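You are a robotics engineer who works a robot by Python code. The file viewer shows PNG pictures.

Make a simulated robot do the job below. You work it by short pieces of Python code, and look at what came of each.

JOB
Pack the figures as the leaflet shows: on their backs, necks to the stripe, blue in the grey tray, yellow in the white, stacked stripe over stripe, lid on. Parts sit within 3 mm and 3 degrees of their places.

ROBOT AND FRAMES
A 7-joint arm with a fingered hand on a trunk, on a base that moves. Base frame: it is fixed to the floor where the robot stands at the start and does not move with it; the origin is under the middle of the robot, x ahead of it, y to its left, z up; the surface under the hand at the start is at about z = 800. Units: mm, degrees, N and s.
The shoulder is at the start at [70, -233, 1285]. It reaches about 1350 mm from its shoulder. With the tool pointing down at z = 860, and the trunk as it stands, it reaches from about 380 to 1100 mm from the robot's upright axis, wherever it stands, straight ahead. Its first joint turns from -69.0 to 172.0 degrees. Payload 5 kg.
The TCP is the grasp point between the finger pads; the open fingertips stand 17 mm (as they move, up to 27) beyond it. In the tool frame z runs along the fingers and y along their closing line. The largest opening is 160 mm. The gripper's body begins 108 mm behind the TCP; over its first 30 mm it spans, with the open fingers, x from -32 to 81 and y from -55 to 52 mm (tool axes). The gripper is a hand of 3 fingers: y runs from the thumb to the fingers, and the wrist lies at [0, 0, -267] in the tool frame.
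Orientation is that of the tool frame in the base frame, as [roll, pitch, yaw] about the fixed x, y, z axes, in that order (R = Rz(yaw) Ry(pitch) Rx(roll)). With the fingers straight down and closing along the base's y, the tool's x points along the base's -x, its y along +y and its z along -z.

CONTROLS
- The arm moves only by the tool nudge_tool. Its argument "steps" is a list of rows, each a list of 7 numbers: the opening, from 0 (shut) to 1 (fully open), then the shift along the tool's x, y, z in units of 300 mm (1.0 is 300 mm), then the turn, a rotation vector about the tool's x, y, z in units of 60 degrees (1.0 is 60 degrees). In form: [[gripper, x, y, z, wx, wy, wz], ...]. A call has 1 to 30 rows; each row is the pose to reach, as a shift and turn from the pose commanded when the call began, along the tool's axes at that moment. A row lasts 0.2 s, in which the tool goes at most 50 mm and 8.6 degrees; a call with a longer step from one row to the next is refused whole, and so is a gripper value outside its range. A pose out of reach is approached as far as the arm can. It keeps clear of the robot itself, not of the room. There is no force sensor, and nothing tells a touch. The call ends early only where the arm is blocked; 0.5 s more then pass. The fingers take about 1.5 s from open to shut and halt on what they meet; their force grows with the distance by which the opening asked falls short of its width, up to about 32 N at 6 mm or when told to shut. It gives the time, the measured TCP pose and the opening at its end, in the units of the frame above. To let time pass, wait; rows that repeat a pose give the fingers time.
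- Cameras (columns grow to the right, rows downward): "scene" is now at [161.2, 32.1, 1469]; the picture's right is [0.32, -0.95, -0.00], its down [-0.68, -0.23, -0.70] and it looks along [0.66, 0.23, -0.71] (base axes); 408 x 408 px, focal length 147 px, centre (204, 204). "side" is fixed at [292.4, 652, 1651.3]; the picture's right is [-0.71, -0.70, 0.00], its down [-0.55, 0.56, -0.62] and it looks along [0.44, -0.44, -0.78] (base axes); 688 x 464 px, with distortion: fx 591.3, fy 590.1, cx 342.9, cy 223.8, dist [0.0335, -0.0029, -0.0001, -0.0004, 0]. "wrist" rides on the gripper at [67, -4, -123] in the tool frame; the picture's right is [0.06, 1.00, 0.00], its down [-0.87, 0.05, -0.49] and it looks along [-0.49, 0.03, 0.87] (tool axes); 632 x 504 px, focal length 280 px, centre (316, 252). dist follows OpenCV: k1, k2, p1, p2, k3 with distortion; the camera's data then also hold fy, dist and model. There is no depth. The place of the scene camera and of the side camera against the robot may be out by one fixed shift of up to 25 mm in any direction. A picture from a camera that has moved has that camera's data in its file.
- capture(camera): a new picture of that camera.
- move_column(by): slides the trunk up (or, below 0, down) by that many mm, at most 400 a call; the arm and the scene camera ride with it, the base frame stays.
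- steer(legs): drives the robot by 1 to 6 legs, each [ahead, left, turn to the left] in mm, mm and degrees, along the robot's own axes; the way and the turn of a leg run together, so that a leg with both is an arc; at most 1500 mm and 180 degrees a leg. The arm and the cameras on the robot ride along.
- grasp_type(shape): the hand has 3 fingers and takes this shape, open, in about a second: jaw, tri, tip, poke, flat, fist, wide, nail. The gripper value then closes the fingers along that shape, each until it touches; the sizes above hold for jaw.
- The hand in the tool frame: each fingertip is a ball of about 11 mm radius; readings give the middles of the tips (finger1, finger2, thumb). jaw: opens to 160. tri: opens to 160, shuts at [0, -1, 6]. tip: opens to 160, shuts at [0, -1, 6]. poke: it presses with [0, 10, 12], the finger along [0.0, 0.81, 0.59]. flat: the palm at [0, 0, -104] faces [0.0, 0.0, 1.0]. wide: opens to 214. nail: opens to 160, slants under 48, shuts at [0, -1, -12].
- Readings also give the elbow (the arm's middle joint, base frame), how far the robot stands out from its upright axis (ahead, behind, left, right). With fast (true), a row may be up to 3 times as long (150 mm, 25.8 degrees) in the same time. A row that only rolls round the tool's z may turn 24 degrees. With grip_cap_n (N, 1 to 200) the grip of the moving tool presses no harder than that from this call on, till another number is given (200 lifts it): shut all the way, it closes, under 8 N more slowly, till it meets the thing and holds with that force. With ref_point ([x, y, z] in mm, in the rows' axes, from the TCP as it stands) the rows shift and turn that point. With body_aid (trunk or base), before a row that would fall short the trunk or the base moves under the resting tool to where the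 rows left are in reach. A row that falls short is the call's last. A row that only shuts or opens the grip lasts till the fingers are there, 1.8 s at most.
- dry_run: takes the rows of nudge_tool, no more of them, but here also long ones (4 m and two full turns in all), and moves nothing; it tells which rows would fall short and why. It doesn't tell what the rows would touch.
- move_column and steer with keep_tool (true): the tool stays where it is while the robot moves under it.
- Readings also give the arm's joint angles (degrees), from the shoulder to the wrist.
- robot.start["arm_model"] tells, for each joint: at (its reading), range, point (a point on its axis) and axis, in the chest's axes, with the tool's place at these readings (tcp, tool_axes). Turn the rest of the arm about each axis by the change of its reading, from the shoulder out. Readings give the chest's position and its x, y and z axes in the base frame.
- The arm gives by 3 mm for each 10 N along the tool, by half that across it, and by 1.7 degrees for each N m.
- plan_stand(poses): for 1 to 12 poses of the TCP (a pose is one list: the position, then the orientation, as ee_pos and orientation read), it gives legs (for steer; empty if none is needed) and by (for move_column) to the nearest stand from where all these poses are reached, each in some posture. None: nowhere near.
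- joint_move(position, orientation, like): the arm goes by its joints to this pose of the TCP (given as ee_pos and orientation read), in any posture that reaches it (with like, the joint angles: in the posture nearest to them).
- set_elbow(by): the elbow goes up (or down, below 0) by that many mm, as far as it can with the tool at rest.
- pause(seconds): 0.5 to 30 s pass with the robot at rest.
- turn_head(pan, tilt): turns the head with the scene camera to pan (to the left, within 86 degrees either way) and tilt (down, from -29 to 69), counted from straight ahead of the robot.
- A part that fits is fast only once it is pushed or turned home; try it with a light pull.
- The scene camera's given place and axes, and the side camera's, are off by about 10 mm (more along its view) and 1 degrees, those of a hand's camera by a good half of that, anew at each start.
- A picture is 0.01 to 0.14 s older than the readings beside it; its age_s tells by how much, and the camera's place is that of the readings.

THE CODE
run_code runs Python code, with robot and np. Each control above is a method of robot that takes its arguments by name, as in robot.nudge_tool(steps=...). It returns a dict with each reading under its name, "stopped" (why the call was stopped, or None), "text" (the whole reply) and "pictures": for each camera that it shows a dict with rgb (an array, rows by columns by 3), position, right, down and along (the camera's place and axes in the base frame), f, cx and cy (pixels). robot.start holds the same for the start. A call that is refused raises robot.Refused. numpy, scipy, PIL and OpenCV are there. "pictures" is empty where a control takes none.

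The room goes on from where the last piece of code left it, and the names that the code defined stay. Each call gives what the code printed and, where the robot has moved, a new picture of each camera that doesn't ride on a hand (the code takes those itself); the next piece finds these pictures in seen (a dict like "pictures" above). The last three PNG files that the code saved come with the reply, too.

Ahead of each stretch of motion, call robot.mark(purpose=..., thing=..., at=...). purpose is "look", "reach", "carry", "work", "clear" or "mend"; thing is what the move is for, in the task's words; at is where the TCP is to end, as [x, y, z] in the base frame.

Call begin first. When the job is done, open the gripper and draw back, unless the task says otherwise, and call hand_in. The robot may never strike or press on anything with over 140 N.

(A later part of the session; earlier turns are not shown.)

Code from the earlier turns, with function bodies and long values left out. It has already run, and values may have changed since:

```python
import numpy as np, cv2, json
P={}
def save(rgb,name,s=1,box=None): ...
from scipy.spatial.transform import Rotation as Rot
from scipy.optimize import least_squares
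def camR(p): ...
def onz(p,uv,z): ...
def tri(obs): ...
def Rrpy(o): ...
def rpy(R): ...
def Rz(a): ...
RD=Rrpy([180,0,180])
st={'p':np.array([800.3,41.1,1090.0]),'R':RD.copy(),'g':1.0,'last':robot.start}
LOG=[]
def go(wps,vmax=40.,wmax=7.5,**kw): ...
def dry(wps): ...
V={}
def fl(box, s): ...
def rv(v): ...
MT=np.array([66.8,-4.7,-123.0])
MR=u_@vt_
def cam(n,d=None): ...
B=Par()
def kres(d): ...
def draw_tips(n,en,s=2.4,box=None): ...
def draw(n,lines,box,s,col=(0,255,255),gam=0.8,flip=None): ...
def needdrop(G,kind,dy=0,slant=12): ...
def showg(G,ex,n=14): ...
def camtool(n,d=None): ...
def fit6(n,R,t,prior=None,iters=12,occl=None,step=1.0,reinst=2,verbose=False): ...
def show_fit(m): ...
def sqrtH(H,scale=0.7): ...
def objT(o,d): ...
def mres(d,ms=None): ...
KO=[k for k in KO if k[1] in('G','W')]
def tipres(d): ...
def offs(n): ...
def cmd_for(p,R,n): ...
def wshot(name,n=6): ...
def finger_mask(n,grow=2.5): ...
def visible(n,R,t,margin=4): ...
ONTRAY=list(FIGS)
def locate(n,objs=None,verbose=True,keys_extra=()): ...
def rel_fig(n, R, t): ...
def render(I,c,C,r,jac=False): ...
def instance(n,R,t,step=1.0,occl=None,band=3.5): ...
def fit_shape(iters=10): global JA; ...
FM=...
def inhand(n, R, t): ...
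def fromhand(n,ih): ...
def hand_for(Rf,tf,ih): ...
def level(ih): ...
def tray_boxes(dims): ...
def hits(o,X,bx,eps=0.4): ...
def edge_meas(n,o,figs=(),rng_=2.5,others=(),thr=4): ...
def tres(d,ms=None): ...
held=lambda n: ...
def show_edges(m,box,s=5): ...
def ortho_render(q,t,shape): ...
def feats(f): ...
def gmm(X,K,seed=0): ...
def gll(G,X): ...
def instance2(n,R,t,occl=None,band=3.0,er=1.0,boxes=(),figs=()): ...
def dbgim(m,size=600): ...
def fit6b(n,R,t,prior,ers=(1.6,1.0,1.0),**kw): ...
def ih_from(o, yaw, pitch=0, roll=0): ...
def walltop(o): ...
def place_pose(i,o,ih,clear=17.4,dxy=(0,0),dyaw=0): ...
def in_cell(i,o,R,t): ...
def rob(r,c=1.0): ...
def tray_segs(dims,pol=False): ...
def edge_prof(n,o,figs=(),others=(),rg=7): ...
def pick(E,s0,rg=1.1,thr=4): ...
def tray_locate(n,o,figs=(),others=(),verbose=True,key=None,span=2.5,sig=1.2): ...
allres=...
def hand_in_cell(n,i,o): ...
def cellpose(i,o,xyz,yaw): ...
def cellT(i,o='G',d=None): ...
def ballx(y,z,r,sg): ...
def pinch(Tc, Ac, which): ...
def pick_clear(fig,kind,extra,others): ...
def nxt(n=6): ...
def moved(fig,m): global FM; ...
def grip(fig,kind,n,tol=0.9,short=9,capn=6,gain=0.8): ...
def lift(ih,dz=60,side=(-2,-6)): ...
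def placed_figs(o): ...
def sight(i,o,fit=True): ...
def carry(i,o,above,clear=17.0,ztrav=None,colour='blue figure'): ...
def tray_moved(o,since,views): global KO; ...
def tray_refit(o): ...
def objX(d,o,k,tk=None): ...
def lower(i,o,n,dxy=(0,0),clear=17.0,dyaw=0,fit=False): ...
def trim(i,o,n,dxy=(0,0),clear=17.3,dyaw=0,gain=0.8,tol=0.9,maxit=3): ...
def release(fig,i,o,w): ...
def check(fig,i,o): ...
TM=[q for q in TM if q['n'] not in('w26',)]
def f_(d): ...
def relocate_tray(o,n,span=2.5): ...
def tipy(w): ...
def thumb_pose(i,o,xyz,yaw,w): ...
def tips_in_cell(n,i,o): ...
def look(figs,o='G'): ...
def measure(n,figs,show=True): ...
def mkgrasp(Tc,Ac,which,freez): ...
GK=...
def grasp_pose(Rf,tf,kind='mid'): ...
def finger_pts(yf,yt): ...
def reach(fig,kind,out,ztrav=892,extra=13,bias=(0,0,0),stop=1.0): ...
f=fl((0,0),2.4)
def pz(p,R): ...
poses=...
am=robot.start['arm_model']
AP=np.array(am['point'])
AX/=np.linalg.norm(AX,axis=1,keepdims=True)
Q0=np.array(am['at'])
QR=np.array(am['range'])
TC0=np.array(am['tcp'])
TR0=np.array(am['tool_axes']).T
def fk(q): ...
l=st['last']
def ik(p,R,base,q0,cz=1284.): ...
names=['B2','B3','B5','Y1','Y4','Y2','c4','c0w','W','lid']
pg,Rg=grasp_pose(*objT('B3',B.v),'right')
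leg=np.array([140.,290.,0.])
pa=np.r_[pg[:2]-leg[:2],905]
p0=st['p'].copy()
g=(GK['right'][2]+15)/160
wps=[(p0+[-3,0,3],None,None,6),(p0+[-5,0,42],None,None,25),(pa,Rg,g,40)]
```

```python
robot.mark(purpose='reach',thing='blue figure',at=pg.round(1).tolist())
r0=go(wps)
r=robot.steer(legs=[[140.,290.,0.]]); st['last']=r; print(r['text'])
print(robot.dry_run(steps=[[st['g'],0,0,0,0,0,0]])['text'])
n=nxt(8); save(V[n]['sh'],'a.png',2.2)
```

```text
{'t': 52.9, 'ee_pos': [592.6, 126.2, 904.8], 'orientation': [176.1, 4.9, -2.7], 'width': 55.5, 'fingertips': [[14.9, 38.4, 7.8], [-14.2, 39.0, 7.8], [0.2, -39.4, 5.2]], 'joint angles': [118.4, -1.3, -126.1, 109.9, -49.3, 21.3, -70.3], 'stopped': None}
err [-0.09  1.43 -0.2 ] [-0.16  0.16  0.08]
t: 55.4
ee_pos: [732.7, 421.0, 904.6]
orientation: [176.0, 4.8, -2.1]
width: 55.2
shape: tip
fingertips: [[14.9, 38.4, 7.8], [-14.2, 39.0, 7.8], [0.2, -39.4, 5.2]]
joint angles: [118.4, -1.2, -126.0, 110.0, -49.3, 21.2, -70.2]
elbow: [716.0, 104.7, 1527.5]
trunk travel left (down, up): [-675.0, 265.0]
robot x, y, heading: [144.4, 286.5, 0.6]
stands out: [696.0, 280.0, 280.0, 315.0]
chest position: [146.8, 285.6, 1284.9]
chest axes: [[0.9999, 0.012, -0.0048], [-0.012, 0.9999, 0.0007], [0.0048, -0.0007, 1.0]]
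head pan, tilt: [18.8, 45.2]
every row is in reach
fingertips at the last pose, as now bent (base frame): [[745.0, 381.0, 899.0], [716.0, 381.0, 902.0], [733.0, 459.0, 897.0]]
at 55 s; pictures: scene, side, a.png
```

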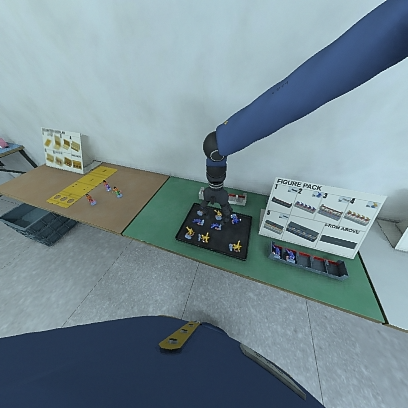

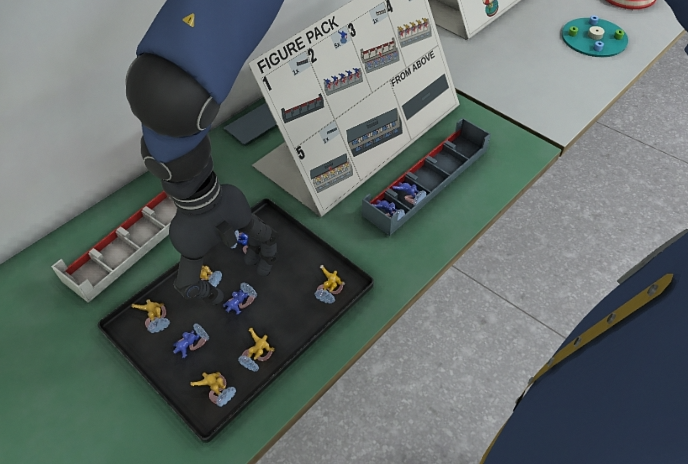

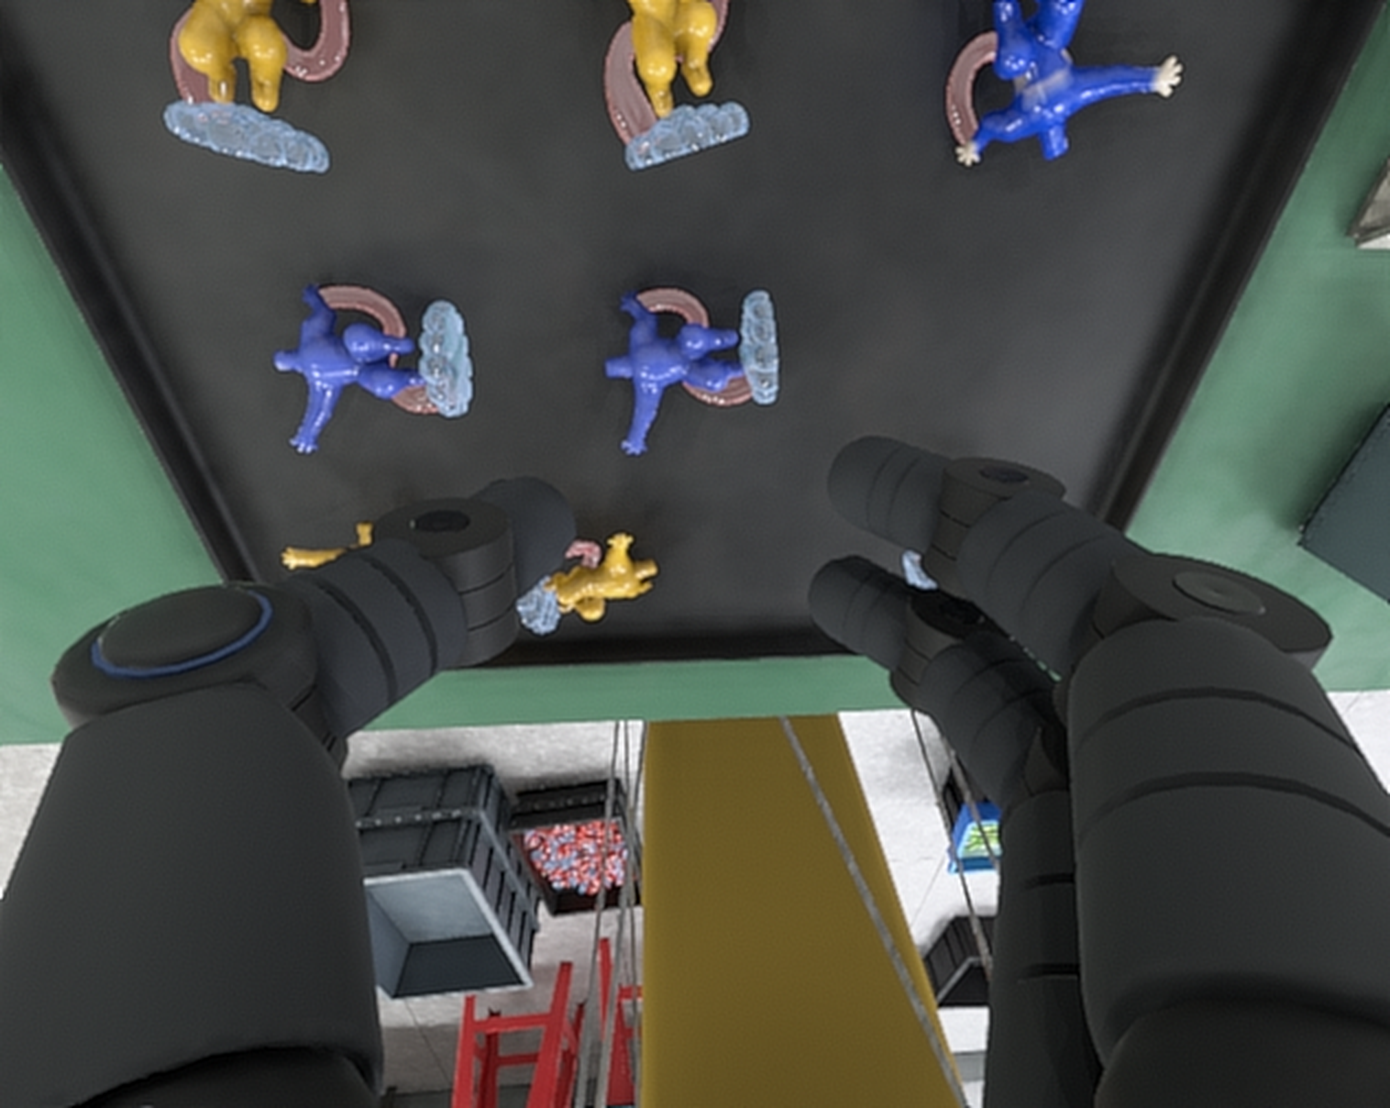

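```python
import inspect
d=robot.dry_run(steps=[[st['g'],0,0,0,0,0,0]]); print(d)
print(st['last']['text'])
for f in ONTRAY:
    R,t=objT(f,B.v); print(f,visible('w35',R,t))
save(V['w35']['sh'][::-1,::-1],'a.png',2)
```

```text
{'stopped': None, 'text': 'every row is in reach\nfingertips at the last pose, as now bent (base frame): [[745.0, 381.0, 899.0], [716.0, 381.0, 902.0], [733.0, 459.0, 897.0]]', 'every row is in reach': '', 'fingertips at the last pose, as now bent (base frame)': [[745.0, 381.0, 899.0], [716.0, 381.0, 902.0], [733.0, 459.0, 897.0]], 'pictures': {}}
t: 55.4
ee_pos: [732.7, 421.0, 904.6]
orientation: [176.0, 4.8, -2.1]
width: 55.2
shape: tip
fingertips: [[14.9, 38.4, 7.8], [-14.2, 39.0, 7.8], [0.2, -39.4, 5.2]]
joint angles: [118.4, -1.2, -126.0, 110.0, -49.3, 21.2, -70.2]
elbow: [716.0, 104.7, 1527.5]
trunk travel left (down, up): [-675.0, 265.0]
robot x, y, heading: [144.4, 286.5, 0.6]
stands out: [696.0, 280.0, 280.0, 315.0]
chest position: [146.8, 285.6, 1284.9]
chest axes: [[0.9999, 0.012, -0.0048], [-0.012, 0.9999, 0.0007], [0.0048, -0.0007, 1.0]]
head pan, tilt: [18.8, 45.2]
B2 1.0
B3 1.0
B5 0.5307692307692308
Y1 0.0
Y2 0.8384615384615385
Y3 0.0
Y4 0.7769230769230769
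Y5 0.7307692307692307
at 55 s; pictures: scene, side, a.png
```

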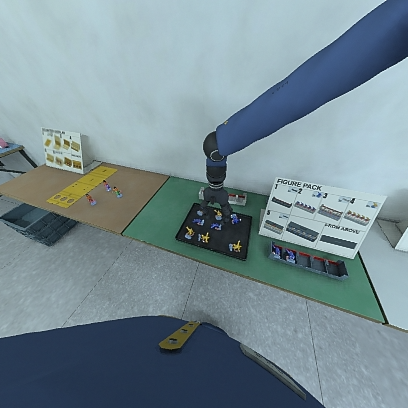

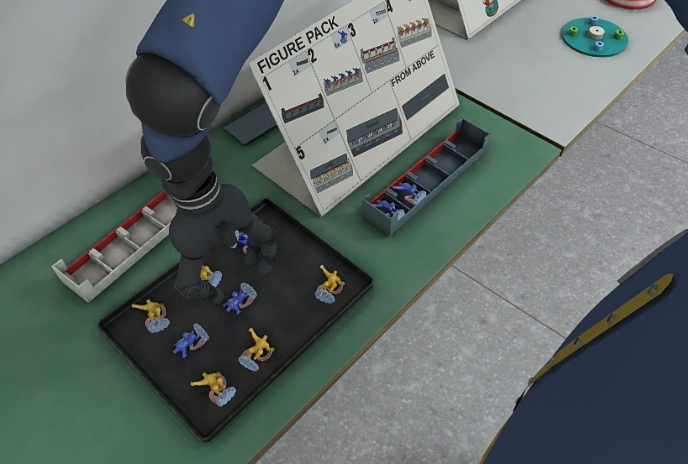

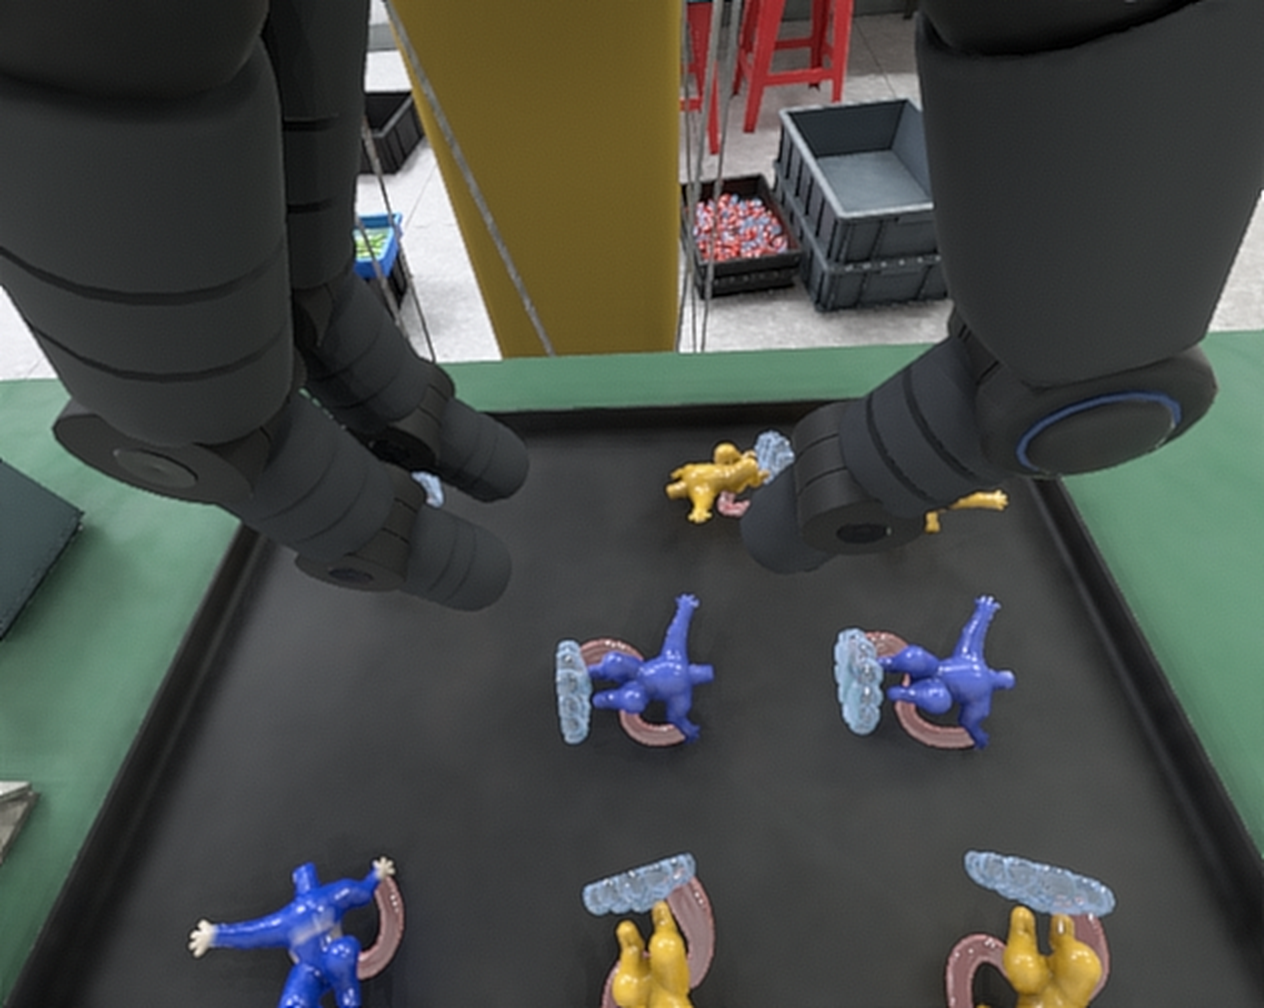

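```python
n='w35'
# commanded pose from dry runs with big shifts
tips=np.array(st['last']['fingertips'])
def drytips(row):
    d=robot.dry_run(steps=[row]); return d['text'].split('\n')[0],np.array(d['fingertips at the last pose, as now bent (base frame)'])
rows=[];obs=[]
rng=np.random.default_rng(0)
for k in range(24):
    s=rng.uniform(-.5,.5,3); s[2]=-abs(s[2])
    txt,T=drytips([st['g'],*s,0,0,0])
    if txt.startswith('every'): rows.append(s*300); obs.append(T)
rows=np.array(rows); obs=np.array(obs); print(len(rows))
def f(x):
    R=rv(x[3:])@st['R']; return np.concatenate([(x[:3]+(s+tips)@R.T-T).ravel() for s,T in zip(rows,obs)])
r=least_squares(f,np.r_[733,420,905,0,0,0.6]); print(r.x,np.abs(r.fun).max())
CM=(r.x[:3].copy(),rv(r.x[3:])@st['R'])
ms=[]
for fg in ['B2','B3','Y2','Y4','Y5']:
    m=fit6(n,*objT(fg,B.v),prior=[30,30,3,3,3,30],occl=finger_mask(n,0.5)); m['obj']=fg; print(fg,show_fit(m),B.v[fg]); ms.append(m)
```

```text
24
[731.99 420.2  905.48  -0.23   0.09   0.74] 0.9665562756963482
B2 t [747.32 526.78 828.99] rpy [-0.83 -5.03 89.62] sd [0.24 0.35 0.78 0.42 0.59 0.28] rel 0.034 [746.09 519.35  89.73]
B3 t [748.63 429.08 821.28] rpy [-0.67 -3.37 97.1 ] sd [0.16 0.06 0.52 0.51 0.57 0.27] rel 0.025 [747.91 419.8   96.79]
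Y2 t [661.65 462.65 822.99] rpy [  1.5    2.78 -73.75] sd [0.94 0.25 1.24 0.56 0.76 0.36] rel 0.036 [659.94 453.63 -73.3 ]
Y4 t [827.47 529.91 832.44] rpy [ 2.02  1.01 -8.92] sd [0.05 0.29 0.54 0.43 0.3  0.29] rel 0.432 [827.44 526.63 -16.05]
Y5 t [831.53 436.51 818.49] rpy [ 1.65 -3.29 15.71] sd [0.07 0.08 0.91 0.47 0.46 0.32] rel 0.044 [830.68 427.58  16.36]
at 55 s; pictures: scene, side
```

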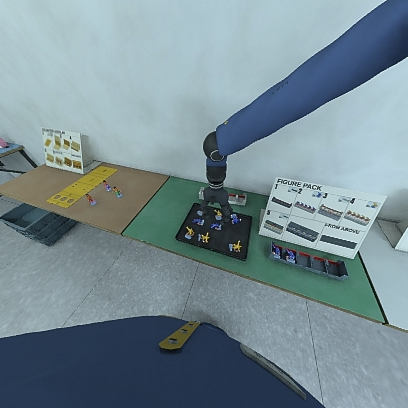

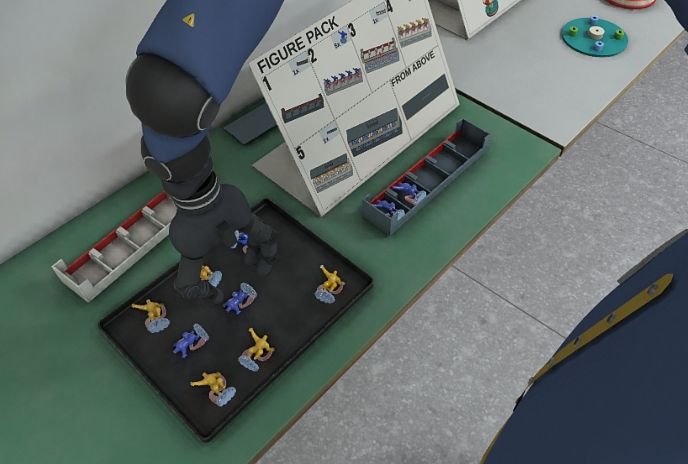

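```python
PIV=np.array([800.,300.,800.])
B.add('odo1',[-1,-9,0,0,0,0],np.array([20,20,.5,.05,.05,1.0]),mean=np.zeros(6)); ODO=['odo1']
def odoT(d,k=None):
    q=d[k or ODO[0]]; R=rv(q[3:]); return R, PIV+q[:3]-R@PIV
def eepose(n,d):
    p=V[n]
    if 'ee0' not in p:
        R2=MR.T@camR(p); R=Rot.from_matrix([p['Ree'],R2]).mean().as_matrix()
        p['ee0']=((p['ee']+p['position']-R@MT)/2,R)
    e=d.get('e_'+n,np.zeros(6)); t,R=p['ee0']
    if p.get('odo'): Ro,to=odoT(d,p['odo']); t=Ro@t+to; R=Ro@R
    return t+e[:3], rv(e[3:])@R
_wshot0=wshot
def wshot(name,n=6):
    p=_wshot0(name,n); p['odo']=ODO[0]; return p
V['w35']['odo']='odo1'
for it in range(2):
    ms=[]
    for fg in ['B2','B3','Y2','Y4','Y5']:
        m=fit6(n,*objT(fg,B.v),prior=[30,30,3,3,3,30],occl=finger_mask(n,0.5)); m['obj']=fg; print(fg,show_fit(m),B.v[fg])
        if m['rel']<0.12: ms.append(m)
    B.fit(lambda d:mres(d,ms),keys=['odo1','e_w35'],loss='soft_l1'); print(B.v['odo1'],B.sd['odo1'],B.v['e_w35'])
print(mres(B.v,ms).reshape(-1,6))
```

```text
B2 t [746.29 517.99 828.62] rpy [-0.41 -4.98 89.32] sd [0.15 0.24 0.48 0.35 0.43 0.21] rel 0.035 [746.09 519.35  89.73]
B3 t [747.64 420.08 821.31] rpy [-0.59 -3.33 97.11] sd [0.16 0.06 0.52 0.52 0.56 0.27] rel 0.025 [747.91 419.8   96.79]
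Y2 t [660.63 453.68 822.95] rpy [  1.48   2.8  -73.79] sd [0.97 0.26 1.27 0.57 0.76 0.36] rel 0.036 [659.94 453.63 -73.3 ]
Y4 t [826.69 525.6  828.05] rpy [  3.41   0.93 -15.47] sd [0.05 0.28 0.5  0.34 0.3  0.27] rel 0.067 [827.44 526.63 -16.05]
Y5 t [830.14 427.66 821.1 ] rpy [ 3.29  0.91 16.47] sd [0.06 0.07 0.69 0.42 0.41 0.26] rel 0.041 [830.68 427.58  16.36]
[-0.54 -5.24 -0.44 -0.08  0.01 -0.04] [0.58 0.74 0.58 0.13 0.05 0.1 ] [-0.   -0.   -0.44 -2.73  0.03 -0.  ]
B2 t [746.93 518.   822.76] rpy [-0.37 -2.2  89.28] sd [0.15 0.22 0.49 0.35 0.44 0.2 ] rel 0.035 [746.09 519.35  89.73]
B3 t [748.17 419.92 820.16] rpy [-0.23 -0.66 97.02] sd [0.16 0.07 0.52 0.51 0.57 0.27] rel 0.025 [747.91 419.8   96.79]
Y2 t [661.57 453.56 820.7 ] rpy [  0.8    0.11 -73.83] sd [0.97 0.2  1.27 0.56 0.76 0.38] rel 0.036 [659.94 453.63 -73.3 ]
Y4 t [827.28 525.46 821.86] rpy [  0.71   0.26 -15.44] sd [0.05 0.26 0.51 0.34 0.31 0.26] rel 0.069 [827.44 526.63 -16.05]
Y5 t [830.66 427.41 819.54] rpy [ 0.66  1.74 16.36] sd [0.06 0.07 0.69 0.42 0.4  0.26] rel 0.041 [830.68 427.58  16.36]
[-0.54 -5.22 -0.44 -0.08  0.01 -0.04] [0.58 0.74 0.58 0.13 0.05 0.1 ] [-0.   -0.   -0.44 -2.74  0.03 -0.  ]
[[-3.72  1.    5.89 -0.14 -1.67  0.54]
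 [-0.08 -0.04  1.24  1.69  0.45 -1.1 ]
 [ 0.85 -0.18 -0.79  1.23 -0.75  3.9 ]
 [-1.78 -0.99  0.65  0.41 -0.93 -0.45]
 [ 0.36  2.1  -2.61 -0.11  0.11 -2.93]]
at 55 s; pictures: none, as the robot has not moved
```

```python
p=V['w35']
print(rpy(p['Ree']),rpy(MR.T@camR(p)),p['ee'],p['position']-p['Ree']@MT)
print(np.round(camR(p),4))
q=robot.capture(camera='wrist'); print({k:v for k,v in q['pictures']['wrist'].items() if k!='rgb'}, q['text'])
save(np.hstack([q['pictures']['wrist']['rgb'][::-1,::-1],p['rgb'][::-1,::-1]]),'b.png',1.3)
save(draw_tips('w35','w35',2.0),'a.png')
```

```text
[176.    4.8  -2.1] [-176.23    5.05   -1.66] [732.7 421.  904.6] [732.26 419.55 905.75]
[[ 0.03 -1.    0.06]
 [-0.82  0.01  0.57]
 [-0.57 -0.07 -0.82]]
{'position': array([ 809.5,  430. , 1022.1]), 'right': array([ 0.03, -1.  ,  0.06]), 'down': array([-0.82,  0.01,  0.57]), 'along': array([-0.57, -0.07, -0.82]), 'f': 279.9, 'cx': 316.0, 'cy': 252.0, 'age_s': 0.048} taken
at 55 s; pictures: b.png, a.png
```

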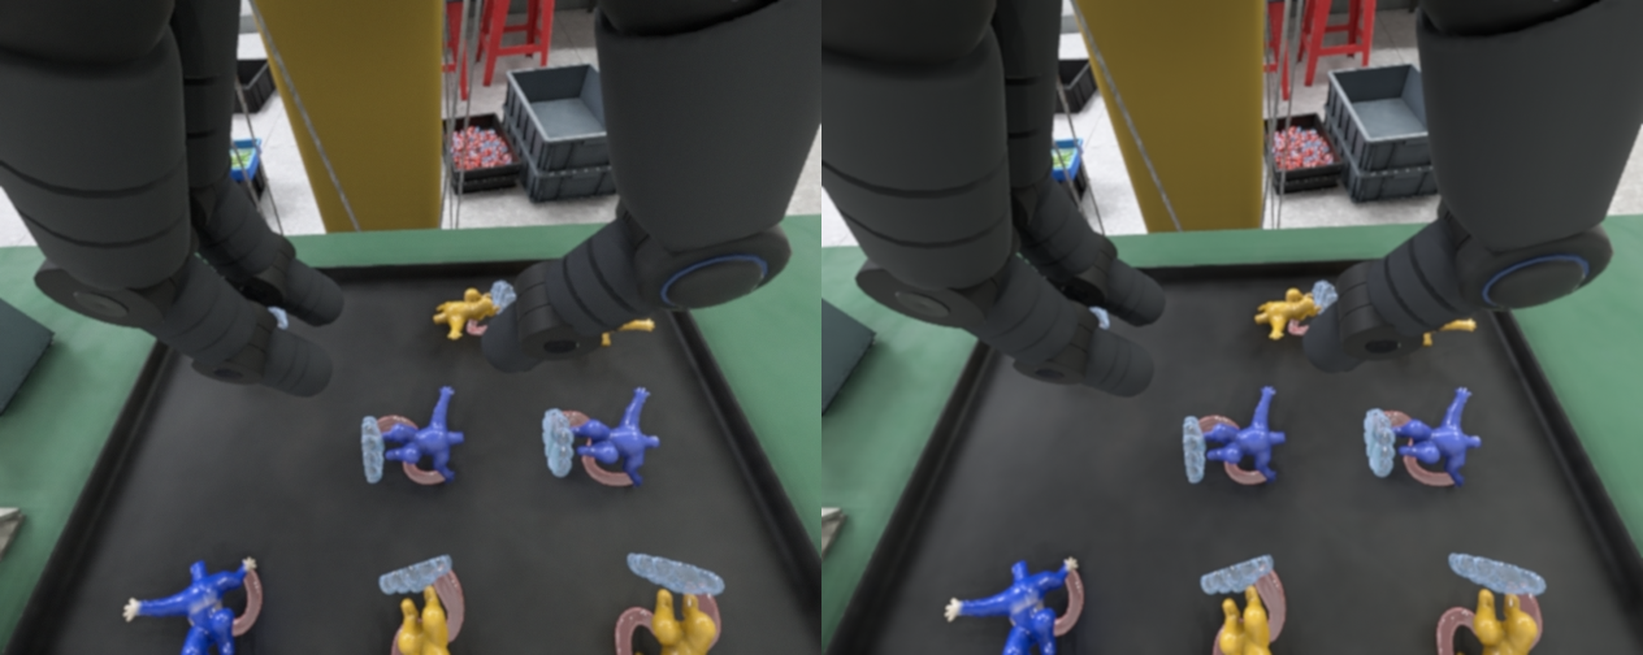

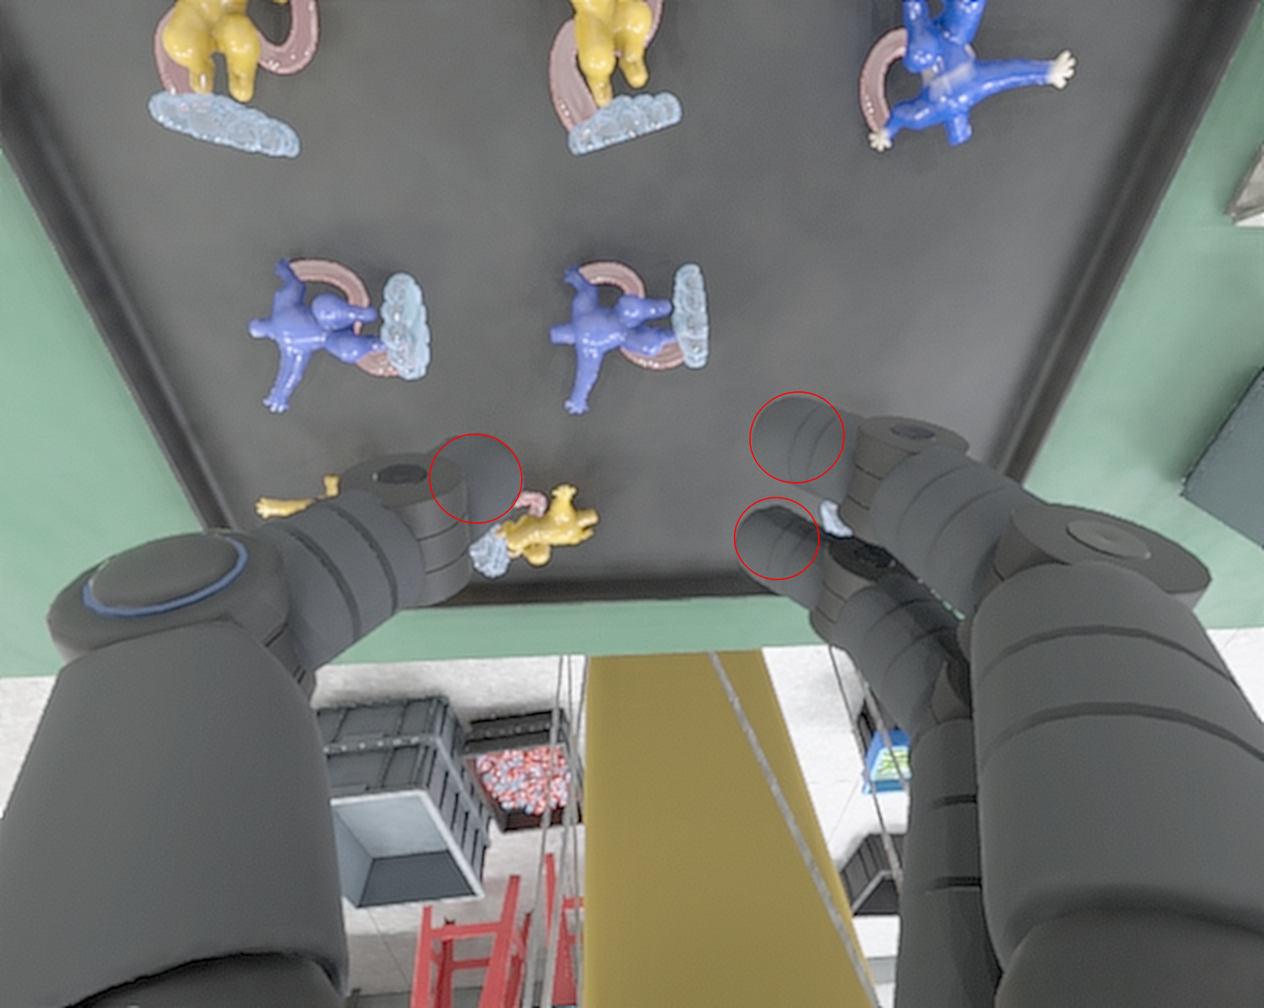

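```python
def eepose(n,d):
    p=V[n]
    if 'ee1' not in p:
        R2=(MR.T@camR(p)).T; R=Rot.from_matrix([p['Ree'],R2]).mean().as_matrix()
        p['ee1']=((p['ee']+p['position']-R@MT)/2,R)
    e=d.get('e_'+n,np.zeros(6)); t,R=p['ee1']
    if p.get('odo'): Ro,to=odoT(d,p['odo']); t=Ro@t+to; R=Ro@R
    return t+e[:3], rv(e[3:])@R
for k in V:
    if k[0]=='w' and 'ee0' in V[k]:
        eepose(k,B.v); a,b=V[k]['ee0'],V[k]['ee1']; R2=(MR.T@camR(V[k])).T
        print(k,(b[0]-a[0]),np.degrees(Rot.from_matrix(b[1]@a[1].T).as_rotvec()),'disagree',np.degrees(Rot.from_matrix(R2@V[k]['Ree'].T).as_rotvec()),V[k]['position']-b[1]@MT-V[k]['ee'],'e',B.v.get('e_'+k))
print(len(FM),len(TM),{q['obj'] for q in FM},{q['obj'] for q in TM})
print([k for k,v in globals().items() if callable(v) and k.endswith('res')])
```

```text
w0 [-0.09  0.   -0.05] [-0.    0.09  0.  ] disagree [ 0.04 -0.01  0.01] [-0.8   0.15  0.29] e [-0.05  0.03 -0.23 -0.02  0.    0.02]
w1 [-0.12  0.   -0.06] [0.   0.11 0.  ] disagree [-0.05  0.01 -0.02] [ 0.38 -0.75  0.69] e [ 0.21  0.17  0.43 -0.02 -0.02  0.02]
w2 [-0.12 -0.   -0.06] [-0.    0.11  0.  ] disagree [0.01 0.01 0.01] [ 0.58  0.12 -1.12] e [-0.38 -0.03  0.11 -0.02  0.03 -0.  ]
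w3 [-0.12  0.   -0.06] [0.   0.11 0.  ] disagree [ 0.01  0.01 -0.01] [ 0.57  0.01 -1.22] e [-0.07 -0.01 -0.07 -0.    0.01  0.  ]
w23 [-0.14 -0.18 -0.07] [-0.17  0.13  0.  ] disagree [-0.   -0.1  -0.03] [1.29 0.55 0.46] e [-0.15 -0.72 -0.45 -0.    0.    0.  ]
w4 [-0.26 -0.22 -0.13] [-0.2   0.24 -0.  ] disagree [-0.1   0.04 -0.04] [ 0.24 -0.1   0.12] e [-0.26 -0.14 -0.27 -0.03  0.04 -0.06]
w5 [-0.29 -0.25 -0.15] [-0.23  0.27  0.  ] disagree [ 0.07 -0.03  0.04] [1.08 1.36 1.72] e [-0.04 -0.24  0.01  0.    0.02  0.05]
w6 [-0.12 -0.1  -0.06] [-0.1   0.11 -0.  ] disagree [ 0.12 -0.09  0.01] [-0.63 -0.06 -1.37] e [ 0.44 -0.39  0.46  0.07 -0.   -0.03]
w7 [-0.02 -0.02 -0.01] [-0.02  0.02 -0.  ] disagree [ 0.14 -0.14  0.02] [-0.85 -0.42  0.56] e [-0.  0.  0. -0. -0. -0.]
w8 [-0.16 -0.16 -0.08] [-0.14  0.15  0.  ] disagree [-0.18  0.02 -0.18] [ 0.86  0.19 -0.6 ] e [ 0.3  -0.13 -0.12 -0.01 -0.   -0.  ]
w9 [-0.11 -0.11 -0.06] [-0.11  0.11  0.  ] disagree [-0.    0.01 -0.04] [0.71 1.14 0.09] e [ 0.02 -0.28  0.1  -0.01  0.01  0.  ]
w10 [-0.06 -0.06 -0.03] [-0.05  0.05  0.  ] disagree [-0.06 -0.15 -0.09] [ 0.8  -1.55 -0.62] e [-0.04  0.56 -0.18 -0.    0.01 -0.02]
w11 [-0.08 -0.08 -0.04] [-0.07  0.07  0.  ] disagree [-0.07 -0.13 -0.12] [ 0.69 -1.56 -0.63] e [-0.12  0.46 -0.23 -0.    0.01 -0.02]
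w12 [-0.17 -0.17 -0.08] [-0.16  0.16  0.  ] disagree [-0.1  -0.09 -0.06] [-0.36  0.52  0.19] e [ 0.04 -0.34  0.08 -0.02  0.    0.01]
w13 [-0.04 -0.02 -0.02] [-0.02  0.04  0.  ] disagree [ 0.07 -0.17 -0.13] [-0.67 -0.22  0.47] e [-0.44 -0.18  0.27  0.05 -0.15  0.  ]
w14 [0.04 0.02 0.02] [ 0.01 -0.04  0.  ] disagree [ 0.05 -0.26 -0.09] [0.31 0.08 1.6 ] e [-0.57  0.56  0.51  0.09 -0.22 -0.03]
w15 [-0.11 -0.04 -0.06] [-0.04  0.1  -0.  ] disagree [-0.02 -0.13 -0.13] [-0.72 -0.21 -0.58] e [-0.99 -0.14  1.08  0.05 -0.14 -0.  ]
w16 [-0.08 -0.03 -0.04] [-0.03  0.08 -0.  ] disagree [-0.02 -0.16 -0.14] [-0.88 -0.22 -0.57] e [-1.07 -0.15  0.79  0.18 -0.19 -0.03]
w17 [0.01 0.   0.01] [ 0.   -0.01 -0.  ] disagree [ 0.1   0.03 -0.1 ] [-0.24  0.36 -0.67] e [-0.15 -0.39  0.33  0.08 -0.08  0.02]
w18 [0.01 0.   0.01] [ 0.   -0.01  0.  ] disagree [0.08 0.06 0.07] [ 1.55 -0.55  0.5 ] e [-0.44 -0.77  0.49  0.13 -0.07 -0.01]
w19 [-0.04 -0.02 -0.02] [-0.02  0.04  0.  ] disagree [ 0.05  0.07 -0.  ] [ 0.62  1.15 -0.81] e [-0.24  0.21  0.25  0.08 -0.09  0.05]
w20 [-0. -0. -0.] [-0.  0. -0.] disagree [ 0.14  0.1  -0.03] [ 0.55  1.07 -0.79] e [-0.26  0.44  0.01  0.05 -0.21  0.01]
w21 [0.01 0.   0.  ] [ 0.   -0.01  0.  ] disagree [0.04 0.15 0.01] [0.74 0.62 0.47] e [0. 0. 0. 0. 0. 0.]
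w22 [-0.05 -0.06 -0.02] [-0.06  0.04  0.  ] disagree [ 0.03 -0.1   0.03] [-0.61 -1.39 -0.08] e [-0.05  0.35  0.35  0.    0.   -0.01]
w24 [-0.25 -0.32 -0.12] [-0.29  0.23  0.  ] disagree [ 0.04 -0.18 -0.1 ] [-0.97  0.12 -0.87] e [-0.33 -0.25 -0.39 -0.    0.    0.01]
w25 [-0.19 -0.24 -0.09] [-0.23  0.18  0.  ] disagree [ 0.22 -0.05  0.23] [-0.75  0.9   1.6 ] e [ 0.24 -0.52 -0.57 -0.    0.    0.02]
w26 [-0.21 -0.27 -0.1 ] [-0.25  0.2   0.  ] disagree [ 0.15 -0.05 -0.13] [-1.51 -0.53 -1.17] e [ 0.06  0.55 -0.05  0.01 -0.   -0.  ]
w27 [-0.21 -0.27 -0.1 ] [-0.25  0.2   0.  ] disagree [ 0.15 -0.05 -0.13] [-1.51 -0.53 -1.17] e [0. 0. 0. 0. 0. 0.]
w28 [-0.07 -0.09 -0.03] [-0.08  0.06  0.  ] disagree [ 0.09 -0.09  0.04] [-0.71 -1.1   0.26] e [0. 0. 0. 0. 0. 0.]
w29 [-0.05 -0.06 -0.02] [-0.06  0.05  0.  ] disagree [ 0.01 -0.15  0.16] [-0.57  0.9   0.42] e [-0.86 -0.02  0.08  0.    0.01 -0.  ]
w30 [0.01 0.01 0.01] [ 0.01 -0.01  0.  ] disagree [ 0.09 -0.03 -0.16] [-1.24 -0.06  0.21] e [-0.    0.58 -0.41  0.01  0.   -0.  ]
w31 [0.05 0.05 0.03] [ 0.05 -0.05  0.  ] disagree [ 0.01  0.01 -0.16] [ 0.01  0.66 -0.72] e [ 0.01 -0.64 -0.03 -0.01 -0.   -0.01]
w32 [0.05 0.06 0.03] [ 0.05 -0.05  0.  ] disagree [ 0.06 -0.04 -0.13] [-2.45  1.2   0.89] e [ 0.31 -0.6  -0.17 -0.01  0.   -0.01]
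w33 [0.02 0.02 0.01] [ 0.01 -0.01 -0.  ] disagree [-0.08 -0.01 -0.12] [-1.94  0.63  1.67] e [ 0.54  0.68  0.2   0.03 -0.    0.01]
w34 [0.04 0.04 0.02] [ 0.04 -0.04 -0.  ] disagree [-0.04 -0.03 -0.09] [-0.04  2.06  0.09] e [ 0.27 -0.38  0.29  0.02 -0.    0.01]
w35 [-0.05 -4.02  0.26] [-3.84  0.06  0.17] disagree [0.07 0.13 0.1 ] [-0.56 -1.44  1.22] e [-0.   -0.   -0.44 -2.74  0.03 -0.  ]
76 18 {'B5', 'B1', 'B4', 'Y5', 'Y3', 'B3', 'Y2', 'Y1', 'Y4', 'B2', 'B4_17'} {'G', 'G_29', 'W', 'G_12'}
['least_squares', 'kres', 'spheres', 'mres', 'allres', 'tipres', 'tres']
at 55 s; pictures: none, as the robot has not moved
```

```python
print({o for v,o,k,uv in KO},{v for v,o,k,uv in KO})
import copy,time
Vold=copy.deepcopy(B.v)
KO[:]=[(v,{'B4':'B4_17','G':'G_12'}.get(o,o),k,uv) for v,o,k,uv in KO]
try:
    print(np.abs(kres(B.v)).max())
except Exception as e: print('err',e)
```

```text
{'G_12', 'W'} {'w2', 's0', 'w1', 'w0'}
2.997464876201434
at 55 s; pictures: none, as the robot has not moved
```

```python
B.v['e_w35']=np.zeros(6); B.v['odo1']=np.zeros(6)
t0=time.time()
keys=[k for k in B.v if k not in('scene','Gt','odo1','e_w35')]
r=B.fit(allres,keys=keys,max_nfev=6); print(time.time()-t0,r.cost)
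for k in ['mount','side','tray','G','W','zf']+ONTRAY: print(k,B.v[k],B.v[k]-Vold[k])
```

```text
65.99813318252563 291.8815569376366
mount [-1.57 -0.35  3.72 -0.03  0.06 -0.01] [ 0.65  0.08  0.13  0.1  -0.24  0.02]
side [-11.5   -1.27  -8.26   0.46   0.04  -0.41] [ 0.05  0.19 -1.76 -0.05 -0.07 -0.04]
tray [146.16  34.24  45.88  18.25   3.13  18.84  22.05   9.4   20.5 ] [-0.12 -0.    0.27  0.01 -0.08 -0.04  0.06 -0.06  0.54]
G [700.33  -2.03 806.23   0.48] [ 0.17  0.09 -0.01 -0.01]
W [979.82 445.4  806.59   7.43] [ 0.13 -0.6   0.27  0.04]
zf [819.62] [0.13]
B2 [746.44 518.8   89.7 ] [ 0.35 -0.55 -0.02]
B3 [748.19 419.4   96.8 ] [ 0.28 -0.4   0.01]
B5 [ 828.14  330.55 -148.14] [ 0.22 -0.4   0.04]
Y1 [662.45 532.88   1.93] [ 0.38 -0.57  0.02]
Y2 [660.33 453.2  -73.3 ] [ 0.39 -0.42  0.  ]
Y3 [664.23 293.14 -66.13] [ 0.43 -0.3  -0.14]
Y4 [827.3  525.69 -15.9 ] [-0.14 -0.94  0.15]
Y5 [830.78 427.09  16.31] [ 0.1  -0.5  -0.06]
at 55 s; pictures: none, as the robot has not moved
```

```python
n='w35'
for it in range(2):
    ms=[]
    for fg in ['B2','B3','Y2','Y4','Y5']:
        m=fit6(n,*objT(fg,B.v),prior=[30,30,3,3,3,30],occl=finger_mask(n,0.5)); m['obj']=fg; print(fg,show_fit(m),B.v[fg])
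        if m['rel']<0.06: ms.append(m)
    B.fit(lambda d:rob(mres(d,ms),1.5),keys=['odo1','e_w35']); print(B.v['odo1'],B.sd['odo1'],B.v['e_w35'])
print(mres(B.v,ms).reshape(-1,6))
```

```text
B2 t [746.8  517.9  822.55] rpy [-0.13 -1.3  89.44] sd [0.15 0.21 0.49 0.35 0.44 0.2 ] rel 0.034 [746.44 518.8   89.7 ]
B3 t [748.31 419.79 821.44] rpy [ 0.13  0.2  97.17] sd [0.16 0.07 0.52 0.52 0.57 0.27] rel 0.025 [748.19 419.4   96.8 ]
Y2 t [661.49 453.2  821.7 ] rpy [  0.28  -0.64 -73.68] sd [0.98 0.18 1.29 0.56 0.76 0.38] rel 0.036 [660.33 453.2  -73.3 ]
Y4 t [827.12 525.57 821.17] rpy [ -0.23   0.27 -15.27] sd [0.05 0.25 0.51 0.34 0.31 0.26] rel 0.069 [827.3  525.69 -15.9 ]
Y5 t [830.79 427.51 820.33] rpy [-0.12  2.25 16.49] sd [0.06 0.07 0.69 0.42 0.4  0.26] rel 0.041 [830.78 427.09  16.31]
[-0.05 -0.34 -0.24  0.    0.   -0.1 ] [0.56 0.52 0.38 0.05 0.05 0.08] [-0.   -0.   -0.24  0.01  0.01 -0.  ]
B2 t [747.13 517.66 822.1 ] rpy [-0.11 -1.31 89.34] sd [0.15 0.21 0.49 0.35 0.44 0.2 ] rel 0.034 [746.44 518.8   89.7 ]
B3 t [748.46 419.56 821.  ] rpy [ 0.13  0.17 97.07] sd [0.16 0.07 0.52 0.51 0.57 0.27] rel 0.025 [748.19 419.4   96.8 ]
Y2 t [661.76 453.11 821.33] rpy [  0.28  -0.64 -73.78] sd [0.99 0.19 1.29 0.56 0.76 0.38] rel 0.036 [660.33 453.2  -73.3 ]
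Y4 t [827.45 525.19 820.7 ] rpy [ -0.25   0.29 -15.39] sd [0.05 0.25 0.51 0.34 0.31 0.26] rel 0.069 [827.3  525.69 -15.9 ]
Y5 t [830.95 427.14 819.86] rpy [-0.11  2.25 16.39] sd [0.06 0.07 0.69 0.42 0.4  0.26] rel 0.041 [830.78 427.09  16.31]
[-0.16 -0.33 -0.3  -0.    0.   -0.11] [0.55 0.52 0.37 0.05 0.05 0.08] [-0.   -0.   -0.3   0.01  0.01 -0.  ]
[[-2.83 -0.59 -3.73 -0.75 -0.12 -1.81]
 [ 0.95 -0.69  1.19  0.29 -2.15 -0.36]
 [ 0.89  0.18  0.26  1.34  0.26  0.75]
 [ 0.1   1.49 -4.29 -0.07  1.23 -0.01]]
at 55 s; pictures: none, as the robot has not moved
```

```python
B.v['odo1']=np.zeros(6); locate('w35',['B2','B3','Y2','Y5'],verbose=False)
st['p'],st['R']=CM[0].copy(),CM[1].copy(); V['w35']['cmd']=(st['p'].copy(),st['R'].copy())
print(offs('w35')[0],np.degrees(Rot.from_matrix(offs('w35')[1]).as_rotvec()))
pp=None
for p,R,g,r in LOG:
    print(p.round(0),'d',(p-pp).round(1) if pp is not None else '', 'err',(np.array(r['ee_pos'])-p).round(1),np.degrees(Rot.from_matrix(Rrpy(r['orientation'])@R.T).as_rotvec()).round(1),r['t']); pp=p
print(pick_clear('B3','right',13,[f for f in ONTRAY if f!='B3']))
```

```text
[-0.74  0.11  0.61] [ 0.02 -0.02  0.04]
[ 745.  200. 1030.] d  err [-5.1  0.9  4. ] [ 0.1  0.1 -0. ] 2.4
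[705. 385. 940.] d [-40. 185. -90.] err [-3.1  0.2  0. ] [-0.   0.1  0. ] 4.9
[661. 373. 885.] d [-43.9 -11.9 -55. ] err [-0.2 -0.6  0.9] [-0.2  0.1 -0. ] 8.6
[664. 374. 829.] d [  2.9   0.8 -56.1] err [-0.9  0.2  1.5] [-0.3  0.3 -0. ] 10.2
[664. 373. 827.] d [ 0.1 -1.3 -1.5] err [-1.1  0.4  1.2] [-0.3  0.2  0.3] 11.3
[666. 367. 889.] d [ 2. -6. 62.] err [1.1 0.9 0.7] [-0.2  0.2  0.3] 12.6
[696.  52. 872.] d [  30.4 -314.2  -17.8] err [-1.3  0.2  1.4] [ 0.   0.1 -0. ] 15.3
[695.  52. 841.] d [ -1.6  -0.2 -31. ] err [-0.   1.7  1.1] [-0.   0.1 -0.3] 16.4
[694.  50. 841.] d [-0.9 -1.8 -0.1] err [0.5 1.4 2. ] [0.1 0.2 0.1] 16.9
[694.  50. 841.] d [0. 0. 0.] err [0.5 1.7 2. ] [0.1 0.2 0.1] 18.1
[703.  52. 841.] d [8.9 1.7 0.2] err [0.5 1.4 0. ] [ 0.2  0.4 -0.2] 19.3
[739. 311. 832.] d [ 36.6 259.3  -9. ] err [ 2.1  2.8 -1.2] [-0.1  0.2  0. ] 23.0
[738. 309. 831.] d [-1.3 -2.5 -0.3] err [ 0.6  1.6 -2. ] [-0.1  0.2 -0. ] 23.7
[739. 309. 831.] d [1.2 0.3 0. ] err [ 1.2  2.  -1. ] [-0.1  0.2 -0.1] 24.1
[739. 309. 831.] d [0. 0. 0.] err [ 1.3  1.9 -0.7] [-0.1  0.2 -0.1] 25.6
[737. 303. 889.] d [-2. -6. 58.] err [-0.5  2.5  0.4] [-0.   0.  -0.1] 26.9
[739. 311. 829.] d [  1.5   7.6 -60.3] err [ 0.3  1.  -0.5] [-0.1 -0.1 -0.1] 28.6
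[739. 313. 828.] d [ 0.5  1.8 -0.9] err [ 0.1 -0.6 -0.3] [ 0.   0.  -0.1] 29.0
[739. 313. 828.] d [0. 0. 0.] err [ 0.1 -0.3 -0.2] [-0.1 -0.1 -0.1] 30.5
[737. 307. 888.] d [-2. -6. 60.] err [ 0.4  1.7 -2.3] [-0.  -0.1 -0.1] 31.8
[698. 104. 875.] d [ -38.9 -202.1  -12.8] err [-1.6  0.6  0.2] [-0.   0.2  0. ] 35.2
[702. 103. 841.] d [  3.1  -1.  -34.1] err [-0.1  0.8  3.1] [0.1 0.6 0.2] 36.5
[700. 104. 840.] d [-1.9  0.1 -1.8] err [2.  0.1 4.4] [0.1 1.  0.2] 37.1
[698. 104. 839.] d [-1.1  0.3 -1.1] err [ 1.7 -0.4  3.9] [-0.   0.8 -0.1] 37.7
[698. 104. 839.] d [0. 0. 0.] err [1.7 1.1 3.6] [-0.1  0.7  0.1] 39.2
[708. 104. 846.] d [9.5 0.  7. ] err [0.4 1.7 0.1] [-0.   0.4 -0.1] 41.7
[708. 102. 855.] d [ 0.  -1.5  9. ] err [ 2.5  1.1 -0.5] [ 0.1  0.4 -0.1] 42.8
[675. 107. 847.] d [-33.    4.8  -7. ] err [1.9 0.8 0.1] [-0.1  0.2  0.1] 44.5
[669. 108. 847.] d [-5.5  0.5  0. ] err [0.5 1.3 0.6] [0.  0.1 0.2] 45.4
[667. 109. 847.] d [-2.   1.3  0. ] err [ 0.1  1.2 -0.4] [-0.1  0.1  0.2] 46.2
[709.  51. 844.] d [ 41.2 -58.3  -3.6] err [ 0.4  0.4 -0.5] [-0.   0.1 -0.2] 48.4
[713.  51. 843.] d [ 4.4  0.  -0.6] err [-0.   1.3  0. ] [-0.   0.1 -0.2] 49.5
[593. 125. 905.] d [-120.3   74.2   61.7] err [-0.1  1.4 -0.2] [-0.2  0.2  0.1] 52.9
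right: B2 19.9 own 2.3
at 55 s; pictures: none, as the robot has not moved
```

```python
def arrive(fig,kind):
    n=nxt(); ms=locate(n,verbose=False); print(n,[m['obj'] for m in ms],'e',B.v['e_'+n])
    m=fit6(n,*objT(fig,B.v),prior=[10,10,.3,.5,.5,10],occl=finger_mask(n,0)); print(show_fit(m),B.v[fig]); print('TCP in fig',rel_fig(n,*objT(fig,B.v)),'want',GK[kind])
    te,Re=eepose(n,B.v); Rf,tf=objT(fig,B.v); print('tips in fig',((V[n]['tips']@Re.T+te-tf)@Rf).round(1).tolist())
    save(draw_tips(n,n,4,(150,110,510,360)),'a.png'); return n
fig,kind='B3','right'
pg,Rg=grasp_pose(*objT(fig,B.v),kind); pc,Rc=cmd_for(pg,Rg,'w35'); g=(GK[kind][2]+14)/160
robot.mark(purpose='reach',thing='blue figure',at=pg.round(1).tolist())
go([(pc+[0,0,36],Rc,g,30),(pc+[0,0,12],Rc,g,20),(pc+[0,0,0.3],Rc,g,12)])
n=arrive(fig,kind)
```

```text
{'t': 56.6, 'ee_pos': [732.8, 413.3, 834.5], 'orientation': [176.2, 5.1, -2.5], 'width': 54.9, 'fingertips': [[14.9, 38.4, 7.8], [-15.8, 38.4, 6.3], [0.2, -39.4, 5.2]], 'joint angles': [112.7, -2.1, -129.0, 108.4, -48.2, 16.0, -70.9], 'stopped': None}
err [ 0.57 -1.18 -1.25] [-0.06  0.38  0.22]
w36 ['B3', 'Y2'] e [-0.13 -0.37 -0.03 -0.01 -0.01 -0.  ]
t [748.18 419.4  819.6 ] rpy [ 0.3   0.08 97.19] sd [0.1  0.04 0.21 0.31 0.35 0.19] rel 0.038 [748.19 419.4   96.8 ]
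TCP in fig (array([-5.83, 16.42, 14.94]), array([ 3.81, -5.08, 80.67])) want ([-3.19, 15.71, 15.22], np.float64(170.6), np.float64(40.8), (np.float64(5.3), np.float64(2.9)))
tips in fig [[-46.5, 8.5, 8.4], [-41.4, 38.6, 12.6], [32.7, 10.6, 7.1]]
at 57 s; pictures: scene, side, a.png
```

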